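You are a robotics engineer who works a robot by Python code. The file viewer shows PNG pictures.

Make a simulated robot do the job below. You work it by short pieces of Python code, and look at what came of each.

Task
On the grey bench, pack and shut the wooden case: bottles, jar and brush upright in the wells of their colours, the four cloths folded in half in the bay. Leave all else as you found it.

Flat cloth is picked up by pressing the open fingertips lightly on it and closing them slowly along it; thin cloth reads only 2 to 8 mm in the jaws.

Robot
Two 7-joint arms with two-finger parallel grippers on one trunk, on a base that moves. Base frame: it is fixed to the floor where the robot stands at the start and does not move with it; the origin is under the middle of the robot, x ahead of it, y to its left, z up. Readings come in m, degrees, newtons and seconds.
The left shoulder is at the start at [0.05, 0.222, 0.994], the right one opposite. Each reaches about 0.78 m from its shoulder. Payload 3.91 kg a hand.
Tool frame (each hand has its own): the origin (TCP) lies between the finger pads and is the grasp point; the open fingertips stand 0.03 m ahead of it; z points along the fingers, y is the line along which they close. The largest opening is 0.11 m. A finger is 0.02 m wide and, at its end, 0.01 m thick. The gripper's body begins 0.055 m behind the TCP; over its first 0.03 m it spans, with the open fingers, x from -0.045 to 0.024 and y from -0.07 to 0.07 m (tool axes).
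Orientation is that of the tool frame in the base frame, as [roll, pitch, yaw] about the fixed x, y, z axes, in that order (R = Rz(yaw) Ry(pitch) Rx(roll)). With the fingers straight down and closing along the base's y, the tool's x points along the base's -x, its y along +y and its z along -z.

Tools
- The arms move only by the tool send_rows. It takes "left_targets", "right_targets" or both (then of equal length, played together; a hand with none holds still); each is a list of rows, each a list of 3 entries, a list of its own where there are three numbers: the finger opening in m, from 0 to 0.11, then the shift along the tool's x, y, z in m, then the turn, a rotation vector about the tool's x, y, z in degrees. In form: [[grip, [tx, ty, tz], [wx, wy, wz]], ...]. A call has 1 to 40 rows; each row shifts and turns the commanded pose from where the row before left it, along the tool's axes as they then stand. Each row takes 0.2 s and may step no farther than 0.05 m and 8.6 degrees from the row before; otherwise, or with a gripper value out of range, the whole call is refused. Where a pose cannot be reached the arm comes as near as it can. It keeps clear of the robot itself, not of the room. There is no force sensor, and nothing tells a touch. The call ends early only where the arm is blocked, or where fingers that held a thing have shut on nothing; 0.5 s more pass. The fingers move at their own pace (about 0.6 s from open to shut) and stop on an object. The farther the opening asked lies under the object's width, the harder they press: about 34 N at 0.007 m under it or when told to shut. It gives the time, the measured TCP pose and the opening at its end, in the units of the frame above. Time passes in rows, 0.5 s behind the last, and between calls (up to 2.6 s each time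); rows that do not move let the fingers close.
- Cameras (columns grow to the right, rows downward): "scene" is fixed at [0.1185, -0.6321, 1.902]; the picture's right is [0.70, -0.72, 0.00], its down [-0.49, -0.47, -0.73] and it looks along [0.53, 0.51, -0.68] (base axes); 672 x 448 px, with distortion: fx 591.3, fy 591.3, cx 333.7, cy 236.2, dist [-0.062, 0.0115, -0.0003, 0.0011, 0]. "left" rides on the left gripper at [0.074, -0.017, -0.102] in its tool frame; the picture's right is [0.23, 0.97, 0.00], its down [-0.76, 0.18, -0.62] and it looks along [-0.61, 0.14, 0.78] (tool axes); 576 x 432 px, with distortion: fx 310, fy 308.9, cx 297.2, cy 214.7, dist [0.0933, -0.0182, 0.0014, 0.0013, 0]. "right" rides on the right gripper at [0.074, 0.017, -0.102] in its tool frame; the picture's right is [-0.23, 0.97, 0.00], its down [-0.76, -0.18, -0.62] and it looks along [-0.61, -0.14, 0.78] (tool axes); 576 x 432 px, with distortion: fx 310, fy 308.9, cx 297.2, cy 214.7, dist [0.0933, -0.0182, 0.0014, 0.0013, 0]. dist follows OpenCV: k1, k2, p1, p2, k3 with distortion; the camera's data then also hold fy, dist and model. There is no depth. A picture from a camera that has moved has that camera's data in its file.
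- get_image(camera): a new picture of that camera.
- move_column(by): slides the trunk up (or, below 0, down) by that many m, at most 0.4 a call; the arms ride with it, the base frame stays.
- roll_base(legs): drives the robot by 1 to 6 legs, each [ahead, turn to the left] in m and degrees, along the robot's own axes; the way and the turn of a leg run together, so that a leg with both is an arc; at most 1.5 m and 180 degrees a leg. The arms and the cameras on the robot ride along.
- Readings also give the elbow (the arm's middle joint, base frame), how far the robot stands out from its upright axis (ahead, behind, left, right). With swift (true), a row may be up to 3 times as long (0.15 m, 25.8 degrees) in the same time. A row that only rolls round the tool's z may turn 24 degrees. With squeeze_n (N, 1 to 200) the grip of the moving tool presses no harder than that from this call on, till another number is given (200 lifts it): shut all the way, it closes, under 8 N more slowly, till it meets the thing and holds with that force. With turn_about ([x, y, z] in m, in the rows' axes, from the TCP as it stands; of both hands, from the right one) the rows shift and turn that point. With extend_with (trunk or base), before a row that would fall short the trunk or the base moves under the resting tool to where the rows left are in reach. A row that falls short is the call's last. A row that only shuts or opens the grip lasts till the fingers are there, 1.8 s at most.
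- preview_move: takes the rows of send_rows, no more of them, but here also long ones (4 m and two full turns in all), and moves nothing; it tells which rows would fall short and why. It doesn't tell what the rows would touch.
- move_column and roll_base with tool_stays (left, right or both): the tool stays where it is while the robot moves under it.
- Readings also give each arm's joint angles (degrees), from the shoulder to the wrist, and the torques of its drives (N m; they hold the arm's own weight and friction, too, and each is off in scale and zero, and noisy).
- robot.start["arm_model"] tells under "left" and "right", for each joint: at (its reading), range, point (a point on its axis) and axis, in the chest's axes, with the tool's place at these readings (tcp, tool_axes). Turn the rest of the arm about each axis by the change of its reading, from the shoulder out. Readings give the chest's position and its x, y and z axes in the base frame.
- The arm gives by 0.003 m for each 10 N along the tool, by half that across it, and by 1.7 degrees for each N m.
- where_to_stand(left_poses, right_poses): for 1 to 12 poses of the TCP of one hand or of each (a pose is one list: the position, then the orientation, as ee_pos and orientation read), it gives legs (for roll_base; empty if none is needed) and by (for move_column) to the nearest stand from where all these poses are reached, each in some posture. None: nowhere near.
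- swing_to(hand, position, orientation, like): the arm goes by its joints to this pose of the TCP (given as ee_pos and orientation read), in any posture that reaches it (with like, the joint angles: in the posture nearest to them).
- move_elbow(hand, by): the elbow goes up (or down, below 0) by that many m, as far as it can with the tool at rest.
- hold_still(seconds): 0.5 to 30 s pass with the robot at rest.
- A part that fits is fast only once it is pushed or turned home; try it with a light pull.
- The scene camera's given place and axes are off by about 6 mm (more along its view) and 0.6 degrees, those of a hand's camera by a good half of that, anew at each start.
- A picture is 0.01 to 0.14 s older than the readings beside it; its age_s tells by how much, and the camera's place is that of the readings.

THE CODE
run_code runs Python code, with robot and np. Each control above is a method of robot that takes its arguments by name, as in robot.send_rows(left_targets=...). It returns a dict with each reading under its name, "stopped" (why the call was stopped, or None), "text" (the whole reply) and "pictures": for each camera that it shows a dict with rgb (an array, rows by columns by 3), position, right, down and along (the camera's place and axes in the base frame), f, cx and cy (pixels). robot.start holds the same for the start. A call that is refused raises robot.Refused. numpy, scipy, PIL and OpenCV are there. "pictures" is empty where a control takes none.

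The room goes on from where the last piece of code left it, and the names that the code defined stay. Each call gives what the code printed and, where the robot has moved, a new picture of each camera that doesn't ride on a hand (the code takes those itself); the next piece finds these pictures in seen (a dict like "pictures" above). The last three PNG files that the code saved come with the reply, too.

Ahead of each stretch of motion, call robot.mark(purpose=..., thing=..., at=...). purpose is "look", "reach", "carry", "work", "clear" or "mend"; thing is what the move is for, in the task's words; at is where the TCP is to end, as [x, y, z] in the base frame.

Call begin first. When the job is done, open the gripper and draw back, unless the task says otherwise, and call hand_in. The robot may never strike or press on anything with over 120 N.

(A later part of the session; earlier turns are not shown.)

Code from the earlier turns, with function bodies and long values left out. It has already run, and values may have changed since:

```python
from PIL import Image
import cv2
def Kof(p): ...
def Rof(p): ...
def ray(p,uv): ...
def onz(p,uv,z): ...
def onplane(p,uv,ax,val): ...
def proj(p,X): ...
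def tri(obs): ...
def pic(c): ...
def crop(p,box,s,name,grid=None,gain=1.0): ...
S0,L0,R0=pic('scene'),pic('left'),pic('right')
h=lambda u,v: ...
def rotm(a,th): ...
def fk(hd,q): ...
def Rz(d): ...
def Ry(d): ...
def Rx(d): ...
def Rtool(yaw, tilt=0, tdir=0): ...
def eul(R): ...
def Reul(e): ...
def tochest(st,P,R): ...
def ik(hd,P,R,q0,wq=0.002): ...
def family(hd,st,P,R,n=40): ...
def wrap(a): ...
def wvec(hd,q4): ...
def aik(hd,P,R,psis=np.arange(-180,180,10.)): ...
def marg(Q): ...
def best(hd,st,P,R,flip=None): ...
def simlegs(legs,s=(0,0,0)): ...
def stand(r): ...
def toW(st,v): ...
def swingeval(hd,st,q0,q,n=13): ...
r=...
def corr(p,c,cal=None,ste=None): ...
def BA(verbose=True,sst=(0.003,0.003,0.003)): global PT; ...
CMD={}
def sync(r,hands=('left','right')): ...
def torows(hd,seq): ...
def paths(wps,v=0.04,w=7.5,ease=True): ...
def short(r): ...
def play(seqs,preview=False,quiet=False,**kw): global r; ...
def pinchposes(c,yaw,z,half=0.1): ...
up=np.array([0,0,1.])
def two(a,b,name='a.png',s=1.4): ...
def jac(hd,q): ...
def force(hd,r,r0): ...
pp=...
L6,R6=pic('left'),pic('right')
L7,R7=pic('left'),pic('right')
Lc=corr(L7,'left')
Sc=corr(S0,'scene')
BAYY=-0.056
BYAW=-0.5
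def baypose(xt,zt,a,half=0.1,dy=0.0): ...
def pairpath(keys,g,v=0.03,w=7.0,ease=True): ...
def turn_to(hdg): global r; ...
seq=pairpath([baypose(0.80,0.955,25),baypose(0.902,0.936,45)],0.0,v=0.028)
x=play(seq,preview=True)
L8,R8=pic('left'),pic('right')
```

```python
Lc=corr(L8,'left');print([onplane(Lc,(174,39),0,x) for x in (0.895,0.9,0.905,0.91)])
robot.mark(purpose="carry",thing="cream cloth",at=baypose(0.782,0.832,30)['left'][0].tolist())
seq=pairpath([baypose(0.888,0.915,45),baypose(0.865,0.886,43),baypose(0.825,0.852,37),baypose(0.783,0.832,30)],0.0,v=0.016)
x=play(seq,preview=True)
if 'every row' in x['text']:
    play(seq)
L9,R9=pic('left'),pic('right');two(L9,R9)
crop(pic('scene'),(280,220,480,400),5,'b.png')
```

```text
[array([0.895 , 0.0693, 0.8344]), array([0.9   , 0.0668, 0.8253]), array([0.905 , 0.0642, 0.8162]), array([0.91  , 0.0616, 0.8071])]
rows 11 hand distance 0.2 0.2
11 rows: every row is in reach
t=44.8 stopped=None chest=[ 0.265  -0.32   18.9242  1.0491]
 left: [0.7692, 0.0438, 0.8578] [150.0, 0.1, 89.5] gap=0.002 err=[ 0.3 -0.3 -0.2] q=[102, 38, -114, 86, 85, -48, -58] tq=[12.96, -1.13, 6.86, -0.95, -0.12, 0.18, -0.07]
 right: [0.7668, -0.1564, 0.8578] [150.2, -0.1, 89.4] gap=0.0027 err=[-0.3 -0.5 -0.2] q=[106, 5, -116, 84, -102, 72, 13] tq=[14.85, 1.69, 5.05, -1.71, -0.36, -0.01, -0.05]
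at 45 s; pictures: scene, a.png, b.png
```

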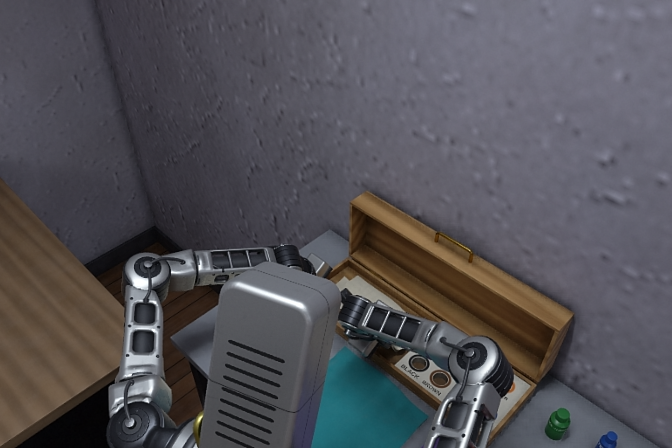

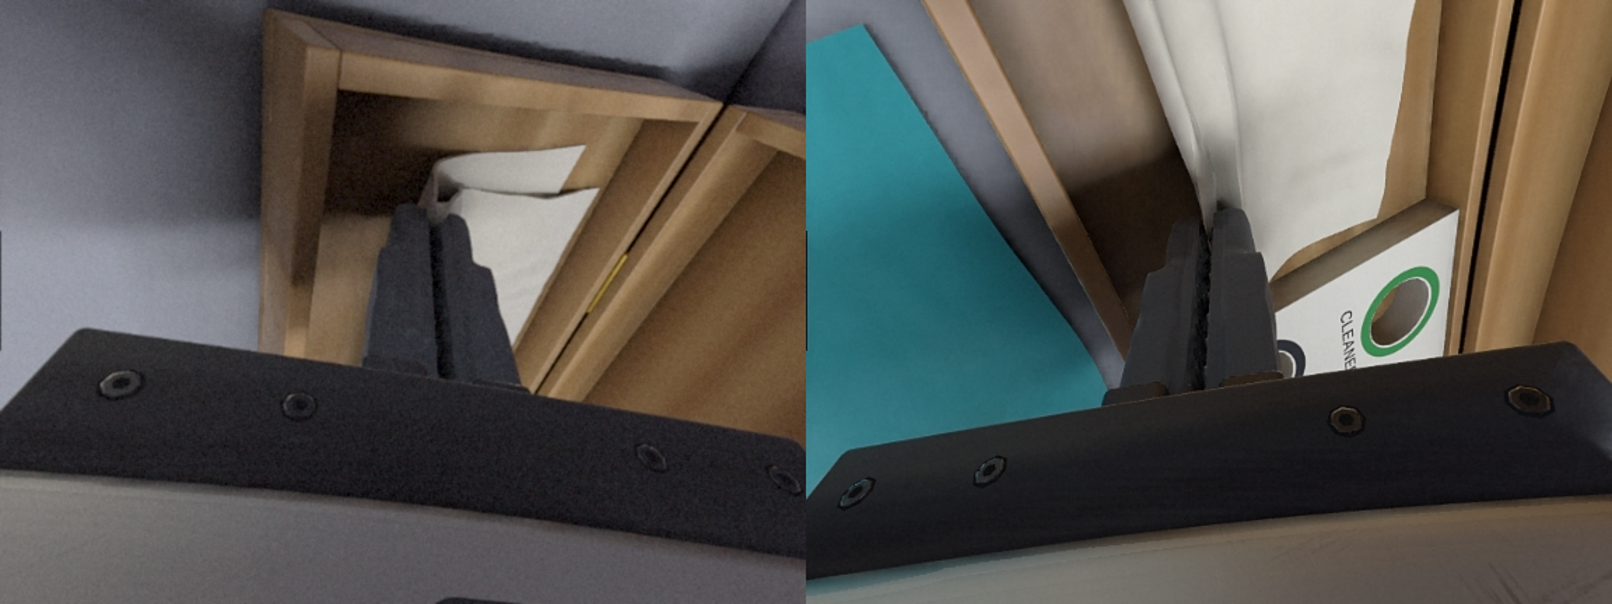

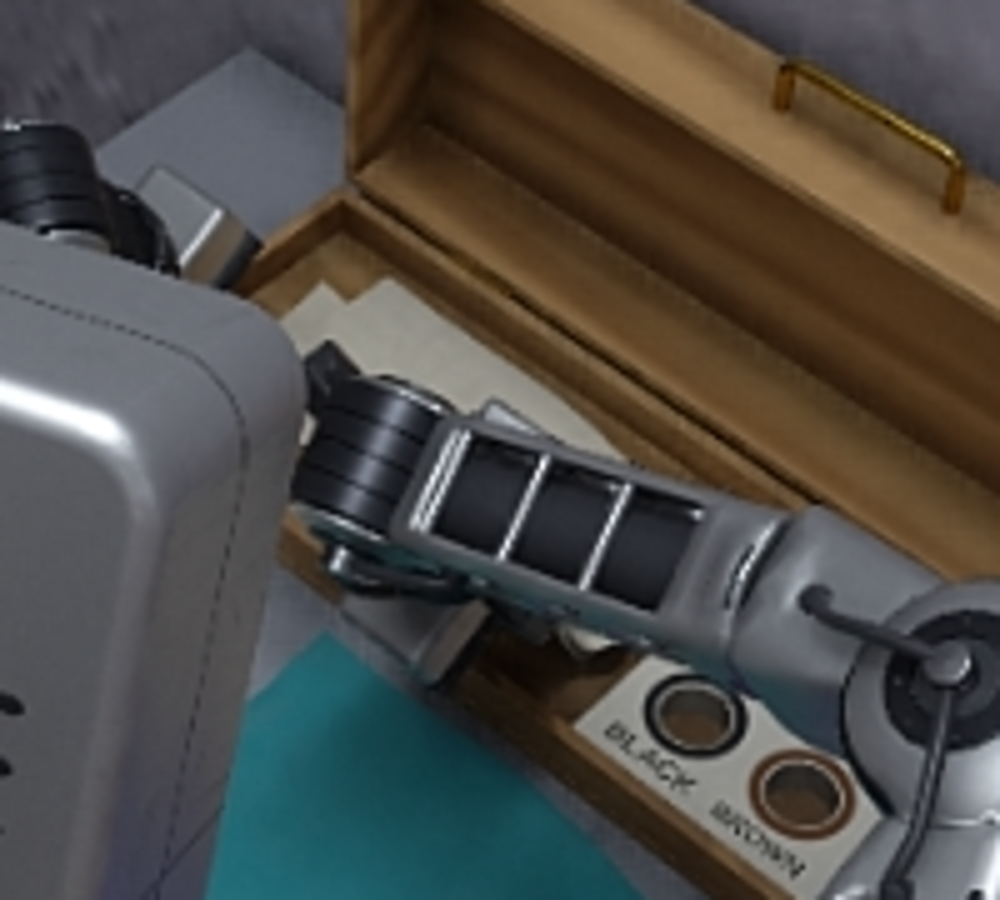

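```python
Lc=corr(L9,'left');Rc=corr(R9,'right')
print([onz(Lc,uv,0.812) for uv in [(418,104),(428,134)]],onz(Rc,(408,156),0.812))
robot.mark(purpose="clear",thing="cream cloth",at=baypose(0.75,0.9,20)['left'][0].tolist())
k0=baypose(0.783,0.832,30)
seq=pairpath([baypose(0.775,0.846,30),baypose(0.75,0.90,22)],[0.024,0.04],v=[0.01,0.03]) if False else None
hold={hd:[(k0[hd][0],k0[hd][1],0.022)] for hd in k0}
for hd in k0: CMD[hd]=CMD[hd][:2]+(0.022,)
rest=pairpath([baypose(0.776,0.846,30),baypose(0.745,0.905,20)],[0.026,0.04],v=[0.012,0.03])
play({hd:hold[hd]*2+rest[hd] for hd in k0})
L10,R10=pic('left'),pic('right');two(L10,R10)
crop(pic('scene'),(280,220,480,400),5,'b.png')
```

```text
[array([0.8766, 0.0679, 0.812 ]), array([0.903 , 0.0465, 0.812 ])] [ 0.8732 -0.2022  0.812 ]
rows 5 hand distance 0.2 0.2
t=47.0 stopped=None chest=[ 0.265  -0.32   18.9242  1.0476]
 left: [0.7353, 0.0434, 0.9337] [160.0, -0.2, 89.6] gap=0.0402 err=[-0.3 -0.7  0.5] q=[112, 39, -111, 86, 99, -67, -64] tq=[12.98, -2.11, 6.78, -1.43, -0.15, 0.12, -0.03]
 right: [0.7336, -0.1566, 0.9336] [160.1, -0.1, 89.6] gap=0.0406 err=[-0.3 -0.7  0.4] q=[112, 7, -106, 84, -87, 81, 4] tq=[14.21, 1.71, 5.2, -1.35, -0.47, -0.15, 0.07]
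at 47 s; pictures: scene, a.png, b.png
```

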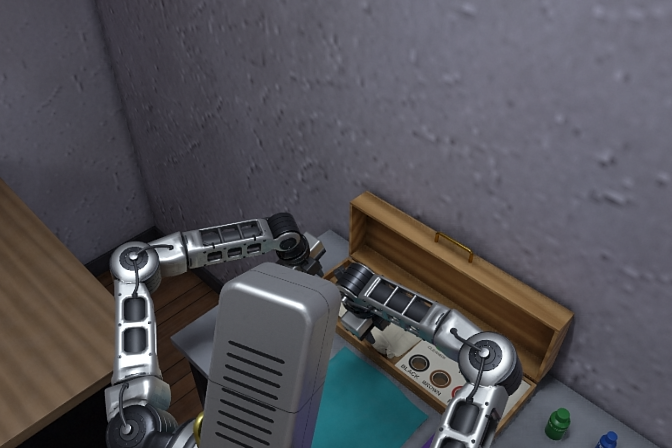

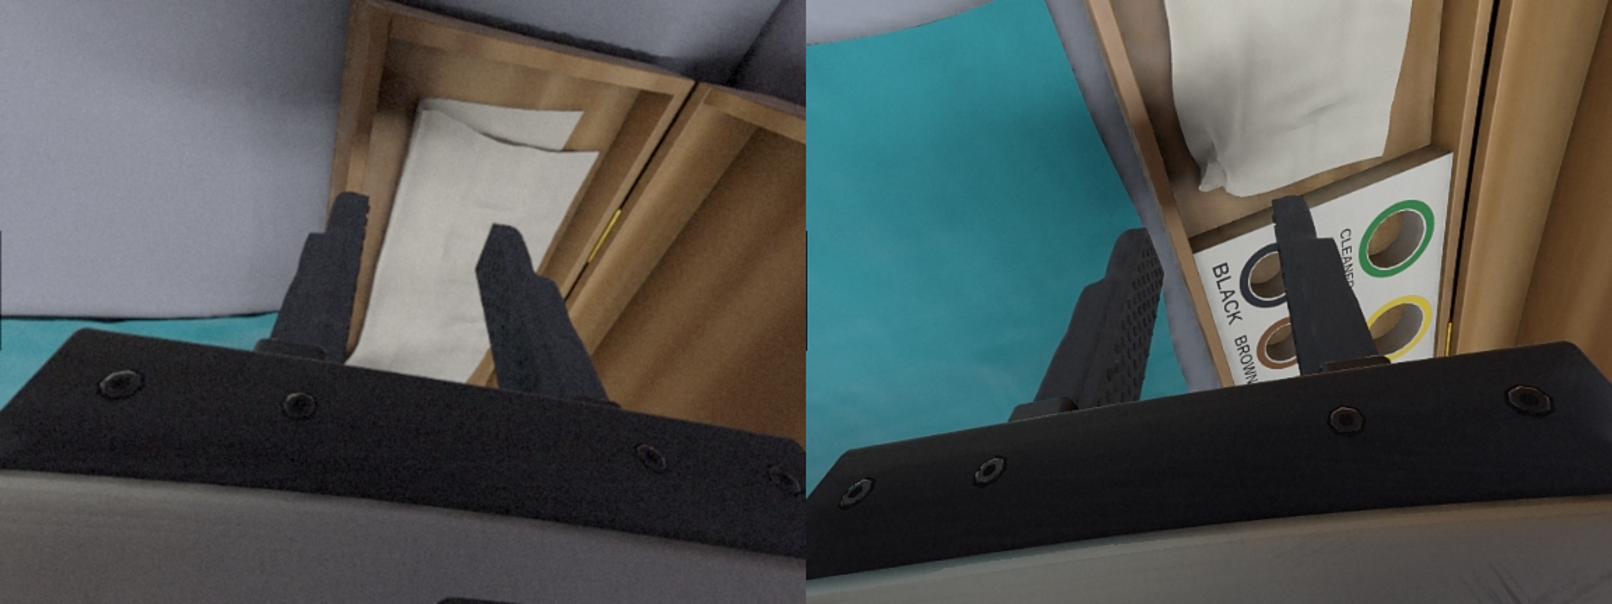

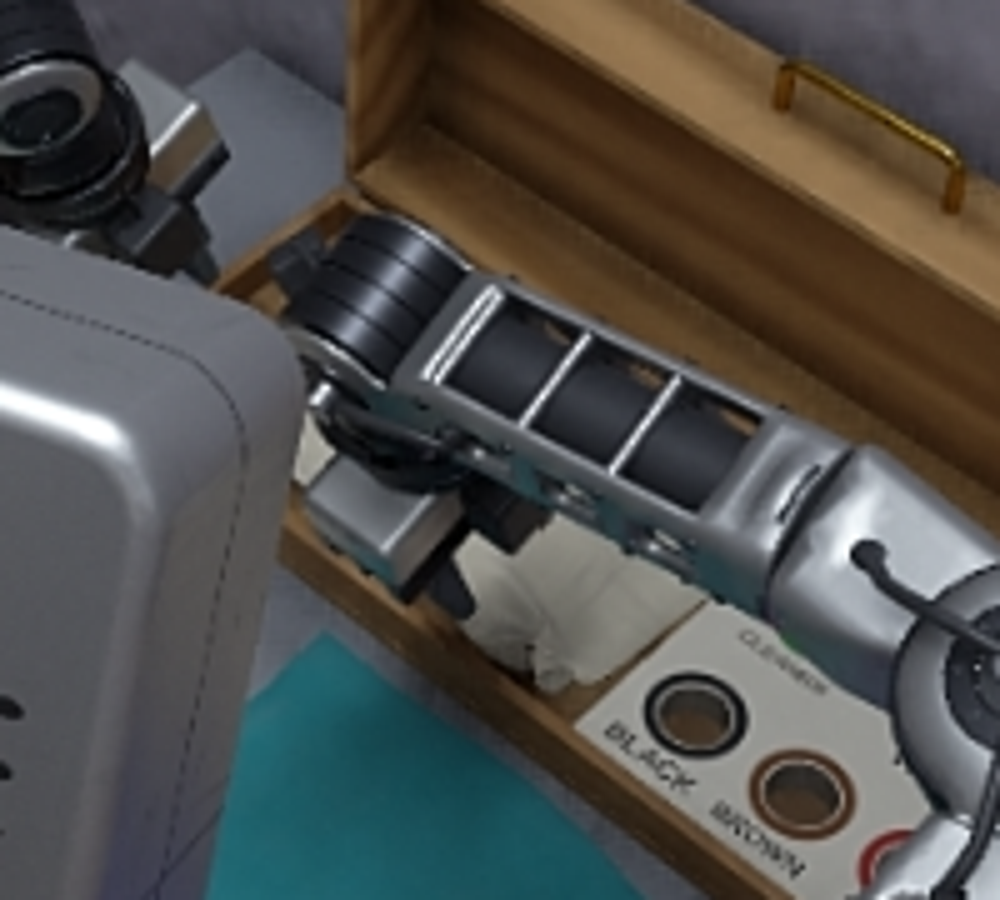

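```python
def ortho(pcs,x0,x1,y0,y1,z,s=2500,name='c.png',gain=1.3):
    from PIL import ImageDraw
    xs=np.arange(x1,x0,-1/s);ys=np.arange(y1,y0,-1/s)
    X,Y=np.meshgrid(xs,ys,indexing='ij');P=np.c_[X.ravel(),Y.ravel(),np.full(X.size,z)];outs=[]
    for p in pcs:
        c=(P-p['position'])@Rof(p);n=c[:,:2]/c[:,2:];r2=(n**2).sum(1);k1,k2,p1,p2,_=p['dist']
        f=1+k1*r2+k2*r2**2
        u=p['f']*(n[:,0]*f+2*p1*n[:,0]*n[:,1]+p2*(r2+2*n[:,0]**2))+p['cx'];v=p['fy']*(n[:,1]*f+p1*(r2+2*n[:,1]**2)+2*p2*n[:,0]*n[:,1])+p['cy']
        bad=(r2>2.2)|(c[:,2]<0);u[bad]=-9;v[bad]=-9
        a=cv2.remap(p['rgb'],u.reshape(X.shape).astype(np.float32),v.reshape(X.shape).astype(np.float32),cv2.INTER_CUBIC)
        im=Image.fromarray((255*(a/255.)**(1/gain)).astype(np.uint8));d=ImageDraw.Draw(im)
        for x in np.arange(np.ceil(x0*50)/50,x1,0.02):
            d.text((2,(x1-x)*s-5),f'{x:.2f}',fill=(255,255,0))
            for y in np.arange(np.ceil(y0*50)/50,y1,0.02):
                U,V=(y1-y)*s,(x1-x)*s;d.ellipse([U-1,V-1,U+1,V+1],fill=(255,0,0))
        for y in np.arange(np.ceil(y0*50)/50,y1,0.02): d.text(((y1-y)*s-12,2),f'{y:.2f}',fill=(255,255,0))
        outs.append(np.array(im))
    Image.fromarray(np.vstack(outs)).save(name)
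ortho([corr(L10,'left'),corr(R10,'right')],0.73,0.93,-0.23,0.11,0.813,s=3000)
```

```text
at 47 s; pictures: c.png
```

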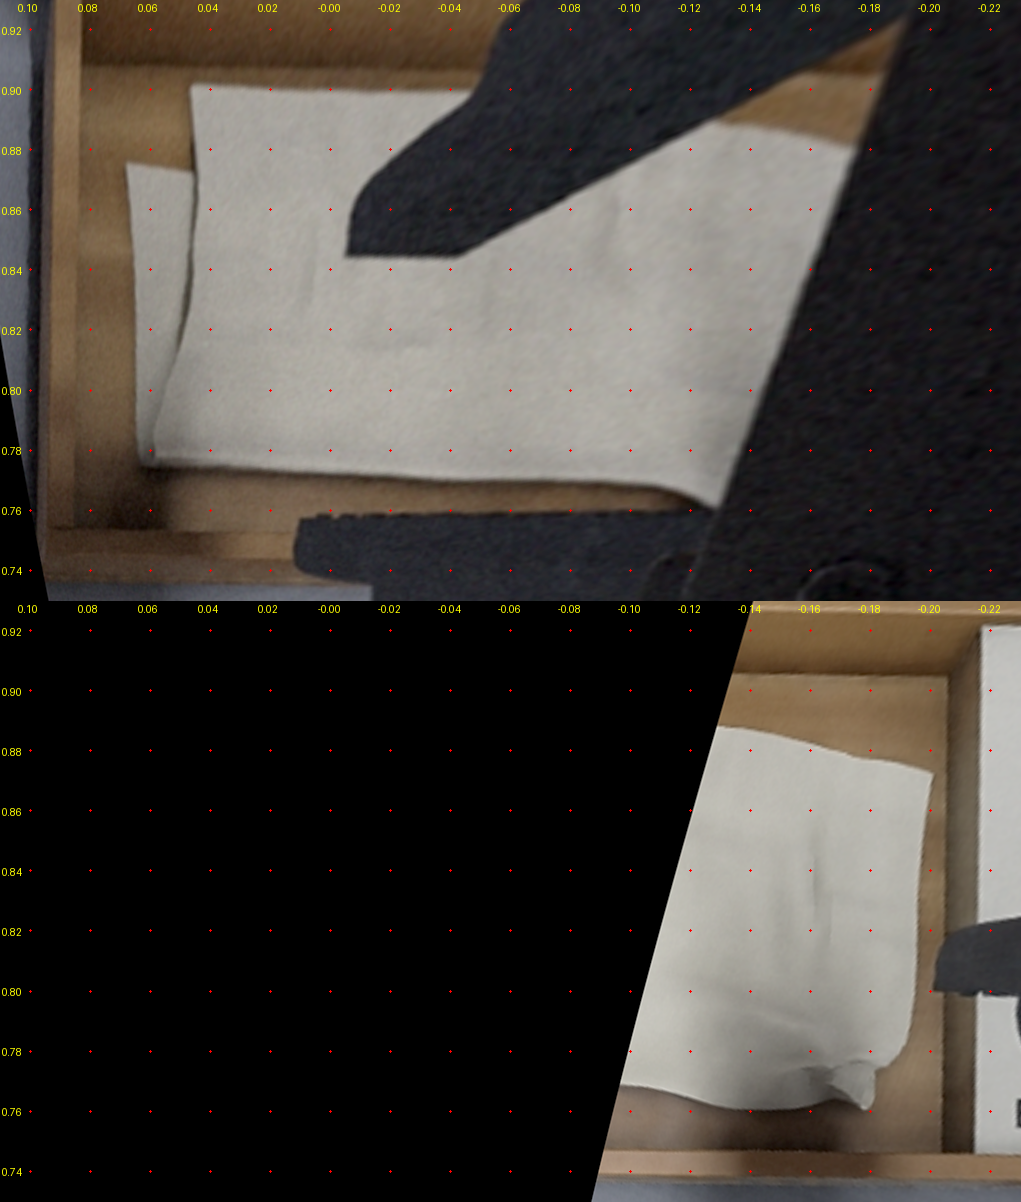

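```python
cc=(0.5925,-0.1956);cyaw=-2.8;G0=0.036
pp=pinchposes(cc,cyaw,0.85)
robot.mark(purpose="reach",thing="teal cloth",at=pp['left'][0].tolist())
mid={hd:(pp[hd][0]+np.array([0.03,0.03,0.055]),Rtool(90+cyaw,4)) for hd in pp}
seq=pairpath([mid,pp],G0,v=[0.045,0.035])
x=play(seq,preview=True)
if 'every row' in x['text']: play(seq)
L11,R11=pic('left'),pic('right');two(L11,R11)
ortho([corr(L11,'left'),corr(R11,'right')],0.44,0.75,-0.38,-0.02,0.805,s=2000)
crop(pic('scene'),(280,220,480,400),5,'b.png')
```

```text
rows 7 hand distance 0.2 0.2
7 rows: every row is in reach
t=48.9 stopped=None chest=[ 0.2649 -0.3199 18.9296  1.0479]
 left: [0.5976, -0.096, 0.8499] [179.8, -0.1, 87.1] gap=0.0371 err=[ 0.2 -0.3 -0.1] q=[111, 32, -116, 113, 101, -70, -36] tq=[10.82, -0.28, 6.03, -0.74, 0.07, -0.16, -0.05]
 right: [0.5869, -0.2962, 0.8498] [-179.9, -0.2, 87.2] gap=0.0374 err=[-0.7 -0.7 -0.2] q=[107, 31, -109, 127, -84, 74, 24] tq=[10.76, 0.36, 4.61, -0.7, -0.08, -0.06, -0.03]
at 49 s; pictures: scene, a.png, c.png, b.png
```

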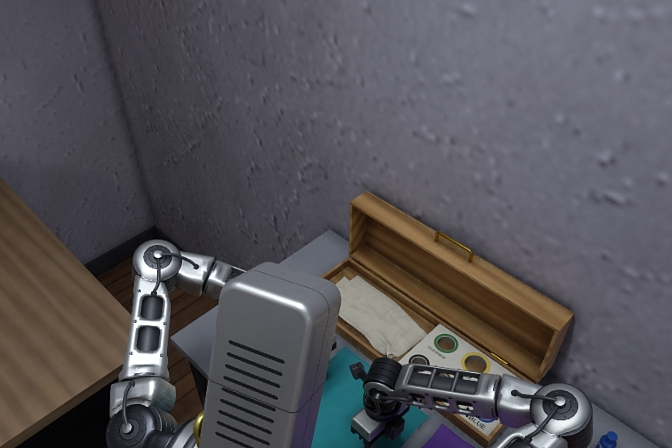

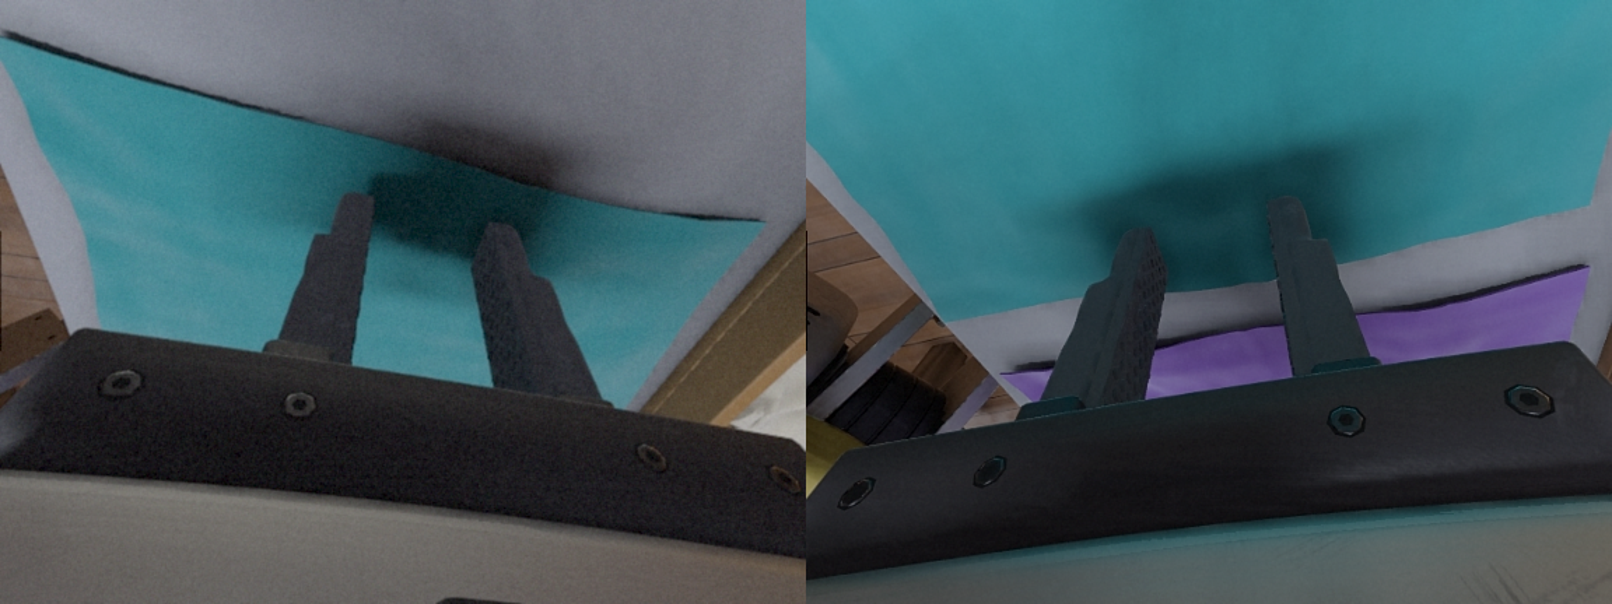

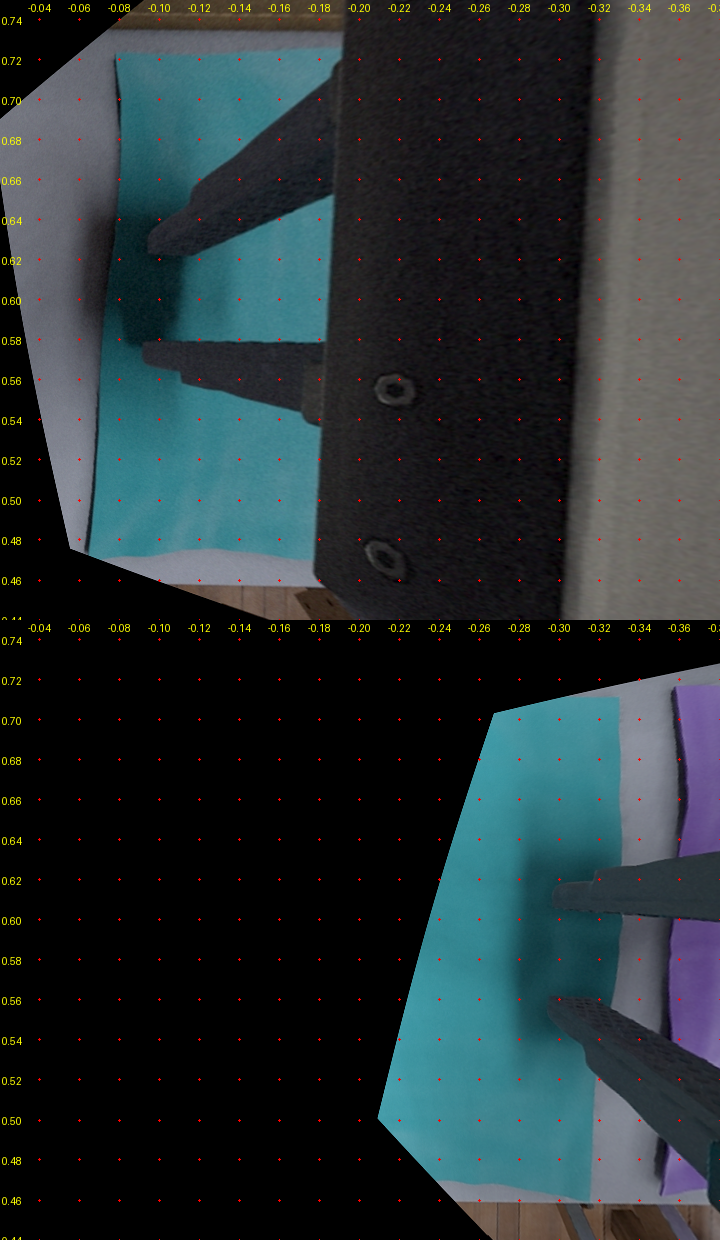

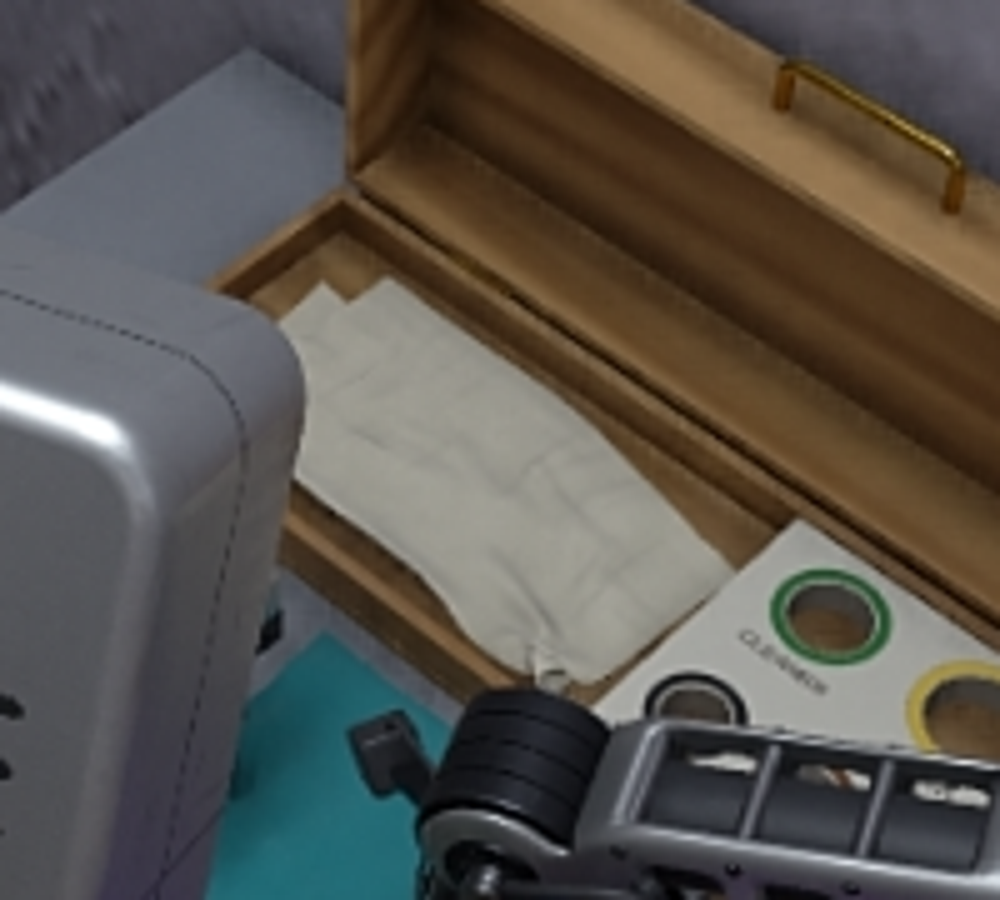

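```python
cc=(0.5923,-0.2);r0=r
def press_pinch(cc,cyaw,G0,zc=0.8275):
    global pp
    a=pinchposes(cc,cyaw,0.838);b=pinchposes(cc,cyaw,0.8315);pp=pinchposes(cc,cyaw,zc)
    play({hd:[(k[hd][0],k[hd][1],G0) for k in (a,b,pp,pp)] for hd in pp})
    print('F',[round(force(hd,r,r0),1) for hd in pp])
robot.mark(purpose="reach",thing="teal cloth",at=pinchposes(cc,cyaw,0.8315)['left'][0].tolist())
press_pinch(cc,cyaw,G0)
robot.mark(purpose="work",thing="teal cloth (pinch the fold line)",at=pp['left'][0].tolist())
gs=[0.031,0.026,0.021,0.016,0.012,0.0,0.0]
play({hd:[(pp[hd][0],pp[hd][1],g) for g in gs] for hd in pp})
L12,R12=pic('left'),pic('right');two(L12,R12)
ortho([corr(L12,'left'),corr(R12,'right')],0.44,0.75,-0.38,-0.02,0.805,s=2000)
```

```text
t=50.3 stopped=None chest=[ 0.2639 -0.3203 18.9296  1.049 ]
 left: [0.5964, -0.1002, 0.8313] [179.8, -0.2, 87.1] gap=0.0347 err=[-0.8 -0.1  3.8] q=[108, 30, -117, 113, 98, -69, -35] tq=[8.9, -1.57, 3.98, -0.35, -0.21, 0.29, 0.02]
 right: [0.5864, -0.3003, 0.8314] [180.0, -0.1, 87.2] gap=0.0347 err=[-1.  -0.4  3.9] q=[105, 31, -112, 127, -87, 71, 25] tq=[9.15, -0.04, 2.56, -0.43, -0.51, -0.17, 0.0]
F [6.7, 7.2]
t=51.5 stopped=stopped in row 1 (right hand): the held thing left the tool; the commanded pose is now the measured one chest=[ 0.2649 -0.3201 18.9242  1.0486]
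 left: [0.5978, -0.1001, 0.8315] [179.9, -0.2, 87.2] gap=0.03 err=[0.6 0.  4. ] q=[108, 30, -116, 112, 98, -69, -35] tq=[10.23, -0.49, 5.3, 0.24, 0.15, -0.06, 0.02]
 right: [0.5875, -0.2997, 0.8318] [-179.9, -0.1, 87.2] gap=0.0296 err=[0.1 0.2 4.3] q=[105, 31, -111, 127, -87, 72, 25] tq=[10.78, -0.38, 4.24, 0.11, -0.24, -0.26, 0.02]
clock: 51.5
left_ee_pos: [0.5978, -0.1001, 0.8315]
left_orientation: [179.9, -0.2, 87.2]
left_finger_gap: 0.03
left_joint angles: [108.2, 30.4, -116.4, 112.5, 98.5, -68.8, -34.9]
left_joint torques: [10.23, -0.49, 5.3, 0.24, 0.15, -0.06, 0.02]
left_elbow: [0.438, 0.117, 1.123]
right_ee_pos: [0.5875, -0.2997, 0.8318]
right_orientation: [-179.9, -0.1, 87.2]
right_finger_gap: 0.0296
right_joint angles: [105.3, 31.1, -111.3, 127.1, -87.2, 71.5, 24.9]
right_joint torques: [10.78, -0.38, 4.24, 0.11, -0.24, -0.26, 0.02]
right_elbow: [0.672, -0.561, 1.112]
left joints allow a turn about the tool's z of: [130.0, -220.0]
right joints allow a turn about the tool's z of: [150.0, -190.0]
trunk travel left (down, up): [-0.291, 0.192]
robot x, y, heading: [0.2663, -0.3214, 18.8]
stands out: [0.45, 0.29, 0.42, 0.43]
chest position: [0.2649, -0.3201, 1.0486]
chest axes: [[0.9459, 0.3243, 0.0002], [-0.3243, 0.9459, 0.0], [-0.0002, -0.0001, 1.0]]
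stopped in row 1 (right hand): the held thing left the tool; the commanded pose is now the measured one
at 51 s; pictures: scene, a.png, c.png
```

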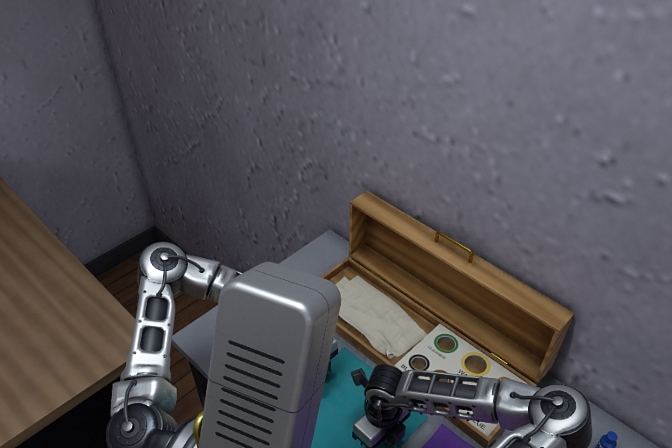

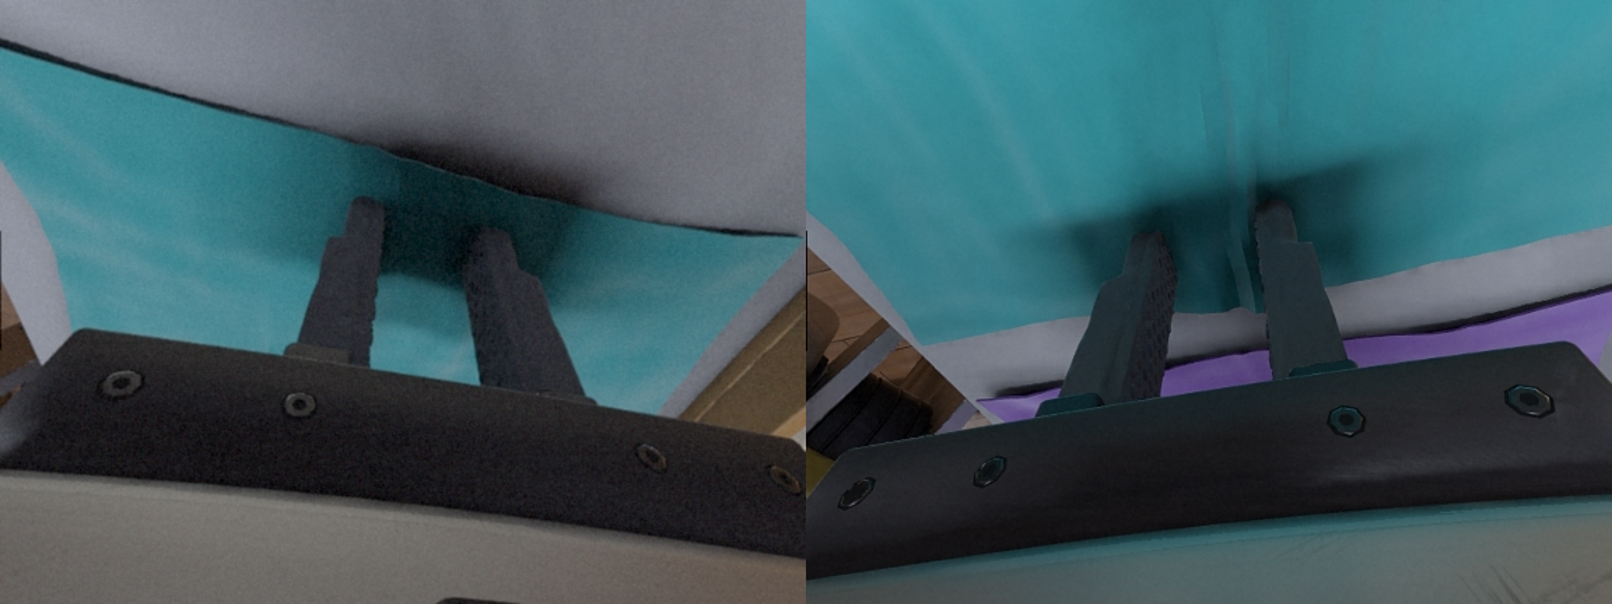

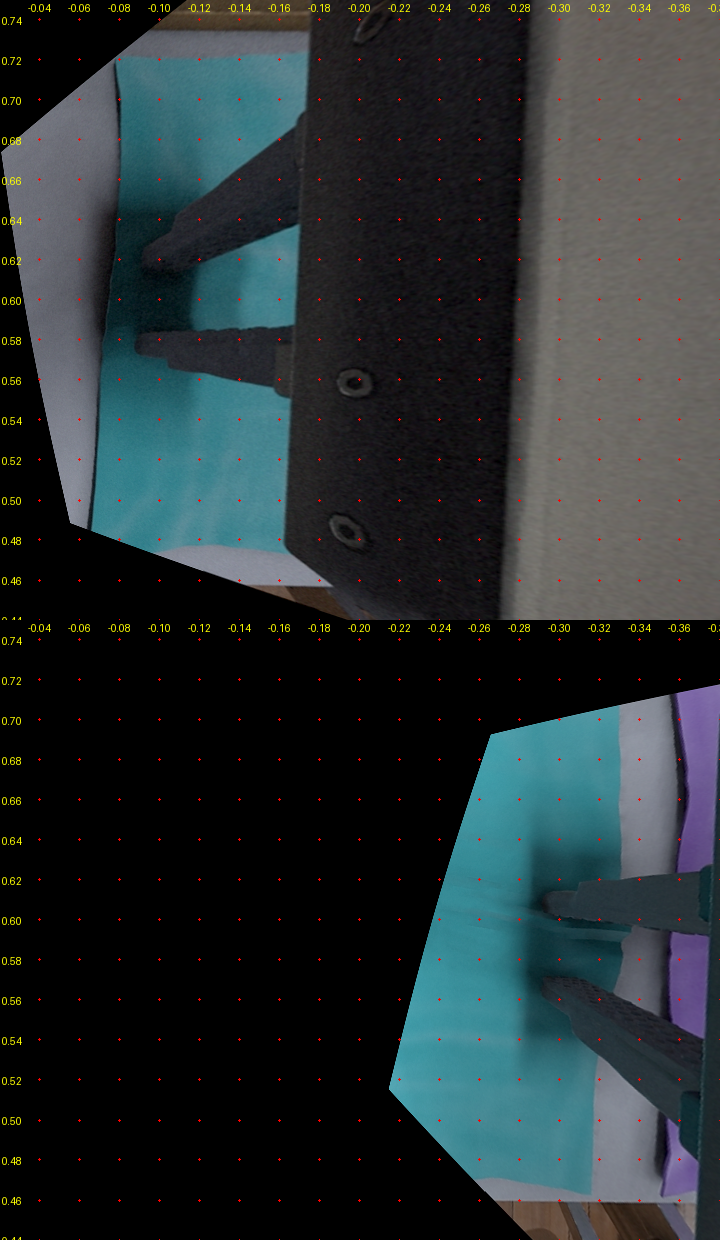

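```python
sync(r)
for hd in CMD: CMD[hd]=CMD[hd][:2]+(0.031,)
robot.mark(purpose="work",thing="teal cloth (pinch the fold line)",at=pp['left'][0].tolist())
gs=[0.031,0.031,0.024,0.018,0.012,0.0,0.0]
play({hd:[(pp[hd][0],pp[hd][1],g) for g in gs] for hd in pp})
L12,R12=pic('left'),pic('right');two(L12,R12)
ortho([corr(L12,'left'),corr(R12,'right')],0.44,0.75,-0.38,-0.02,0.805,s=2000)
```

```text
t=58.0 stopped=None chest=[ 0.264  -0.3203 18.9242  1.049 ]
 left: [0.5966, -0.1008, 0.8314] [180.0, 0.0, 87.2] gap=0.0027 err=[-0.6 -0.7  3.9] q=[108, 30, -116, 112, 99, -69, -35] tq=[8.68, -0.78, 3.62, -0.73, -0.41, -0.01, -0.04]
 right: [0.5874, -0.2994, 0.8315] [179.9, -0.1, 87.4] gap=0.0031 err=[-0.   0.5  4. ] q=[105, 31, -111, 127, -88, 72, 25] tq=[7.8, -0.41, 1.83, 0.24, 0.03, -0.03, 0.05]
at 58 s; pictures: scene, a.png, c.png
```

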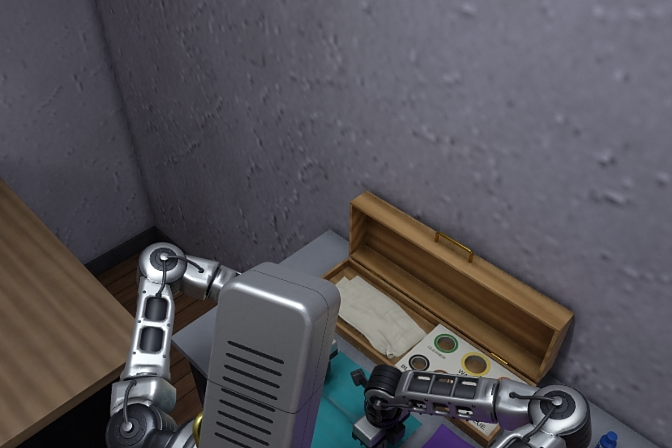

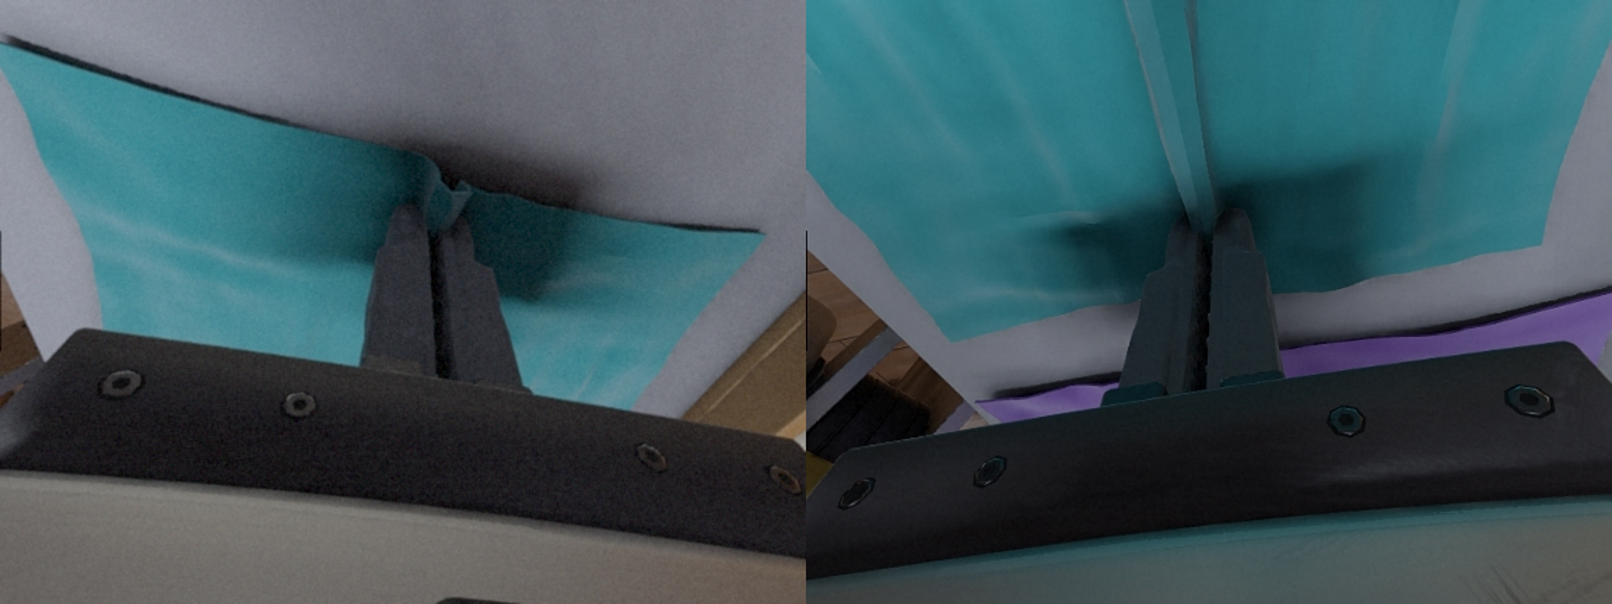

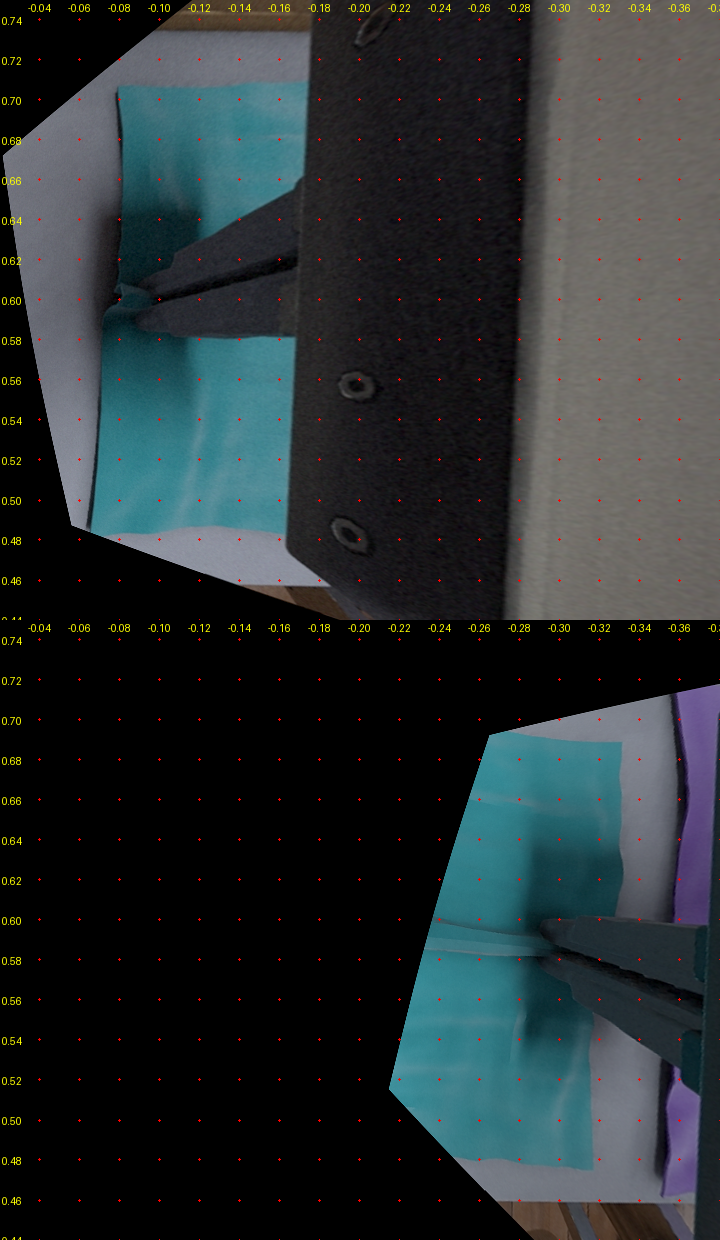

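```python
robot.mark(purpose="carry",thing="teal cloth (folds in half as it is lifted)",at=baypose(0.9,0.94,45)['left'][0].tolist())
k1=pinchposes(cc,cyaw,0.90);k2=pinchposes((cc[0]+0.015,cc[1]+0.01),cyaw,0.975)
seq=pairpath([k1,k2,baypose(0.73,0.962,15,dy=-0.035),baypose(0.82,0.958,33),baypose(0.902,0.939,45)],0.0,v=[0.026,0.03,0.034,0.032,0.026])
x=play(seq,preview=True)
if 'every row' in x['text']: play(seq)
L13,R13=pic('left'),pic('right');two(L13,R13)
```

```text
rows 17 hand distance 0.2 0.2
17 rows: every row is in reach
t=61.9 stopped=None chest=[ 0.265  -0.3199 18.9296  1.0484]
 left: [0.8813, 0.0432, 0.9593] [135.0, 0.0, 89.5] gap=0.0027 err=[-0.4 -1.  -0.9] q=[103, 25, -106, 60, 91, -44, -70] tq=[16.09, 0.18, 5.66, -1.23, -0.39, 0.45, 0.03]
 right: [0.8804, -0.1563, 0.9588] [134.9, -0.1, 89.6] gap=0.0023 err=[ 0.5 -0.5 -1.4] q=[111, 4, -116, 67, -107, 70, -2] tq=[17.61, 2.04, 3.91, -2.05, -0.8, 0.11, 0.07]
at 62 s; pictures: scene, a.png
```

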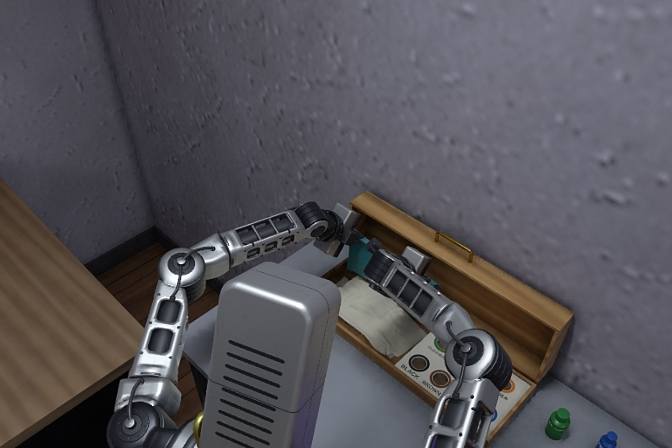

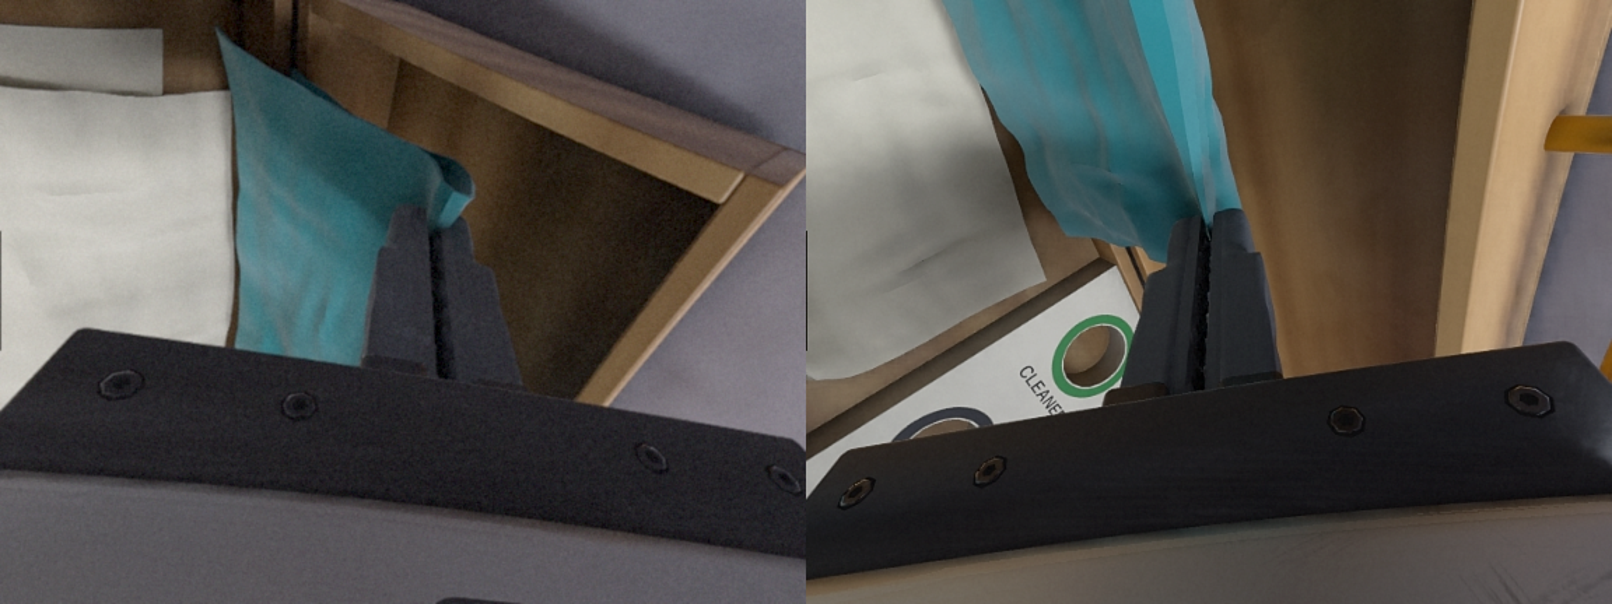

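```python
def lay(dz,xend=0.781,dy=0.0):
    seq=pairpath([baypose(0.888,0.915+dz,45,dy=dy),baypose(0.865,0.886+dz,43,dy=dy),baypose(0.825,0.852+dz,37,dy=dy),baypose(xend,0.832+dz*0.8,30,dy=dy)],0.0,v=0.016)
    x=play(seq,preview=True)
    if 'every row' in x['text']: play(seq)
robot.mark(purpose="carry",thing="teal cloth",at=baypose(0.781,0.835,30)['left'][0].tolist())
lay(0.004)
L14,R14=pic('left'),pic('right');two(L14,R14)
ortho([corr(L14,'left'),corr(R14,'right')],0.73,0.93,-0.23,0.11,0.818,s=3000)
```

```text
rows 11 hand distance 0.2 0.2
11 rows: every row is in reach
t=64.9 stopped=None chest=[ 0.2651 -0.32   18.9242  1.0482]
 left: [0.7666, 0.0435, 0.8601] [149.8, -0.1, 89.4] gap=0.0027 err=[-0.3 -0.6 -1.1] q=[102, 39, -113, 87, 84, -49, -57] tq=[14.07, -0.63, 6.69, -1.29, -0.27, 0.08, -0.04]
 right: [0.7645, -0.1563, 0.8602] [149.8, 0.1, 89.7] gap=0.0023 err=[-0.6 -0.4 -1. ] q=[106, 5, -115, 85, -102, 73, 13] tq=[14.68, 1.99, 4.66, -1.96, -0.41, 0.24, -0.04]
at 65 s; pictures: scene, a.png, c.png
```

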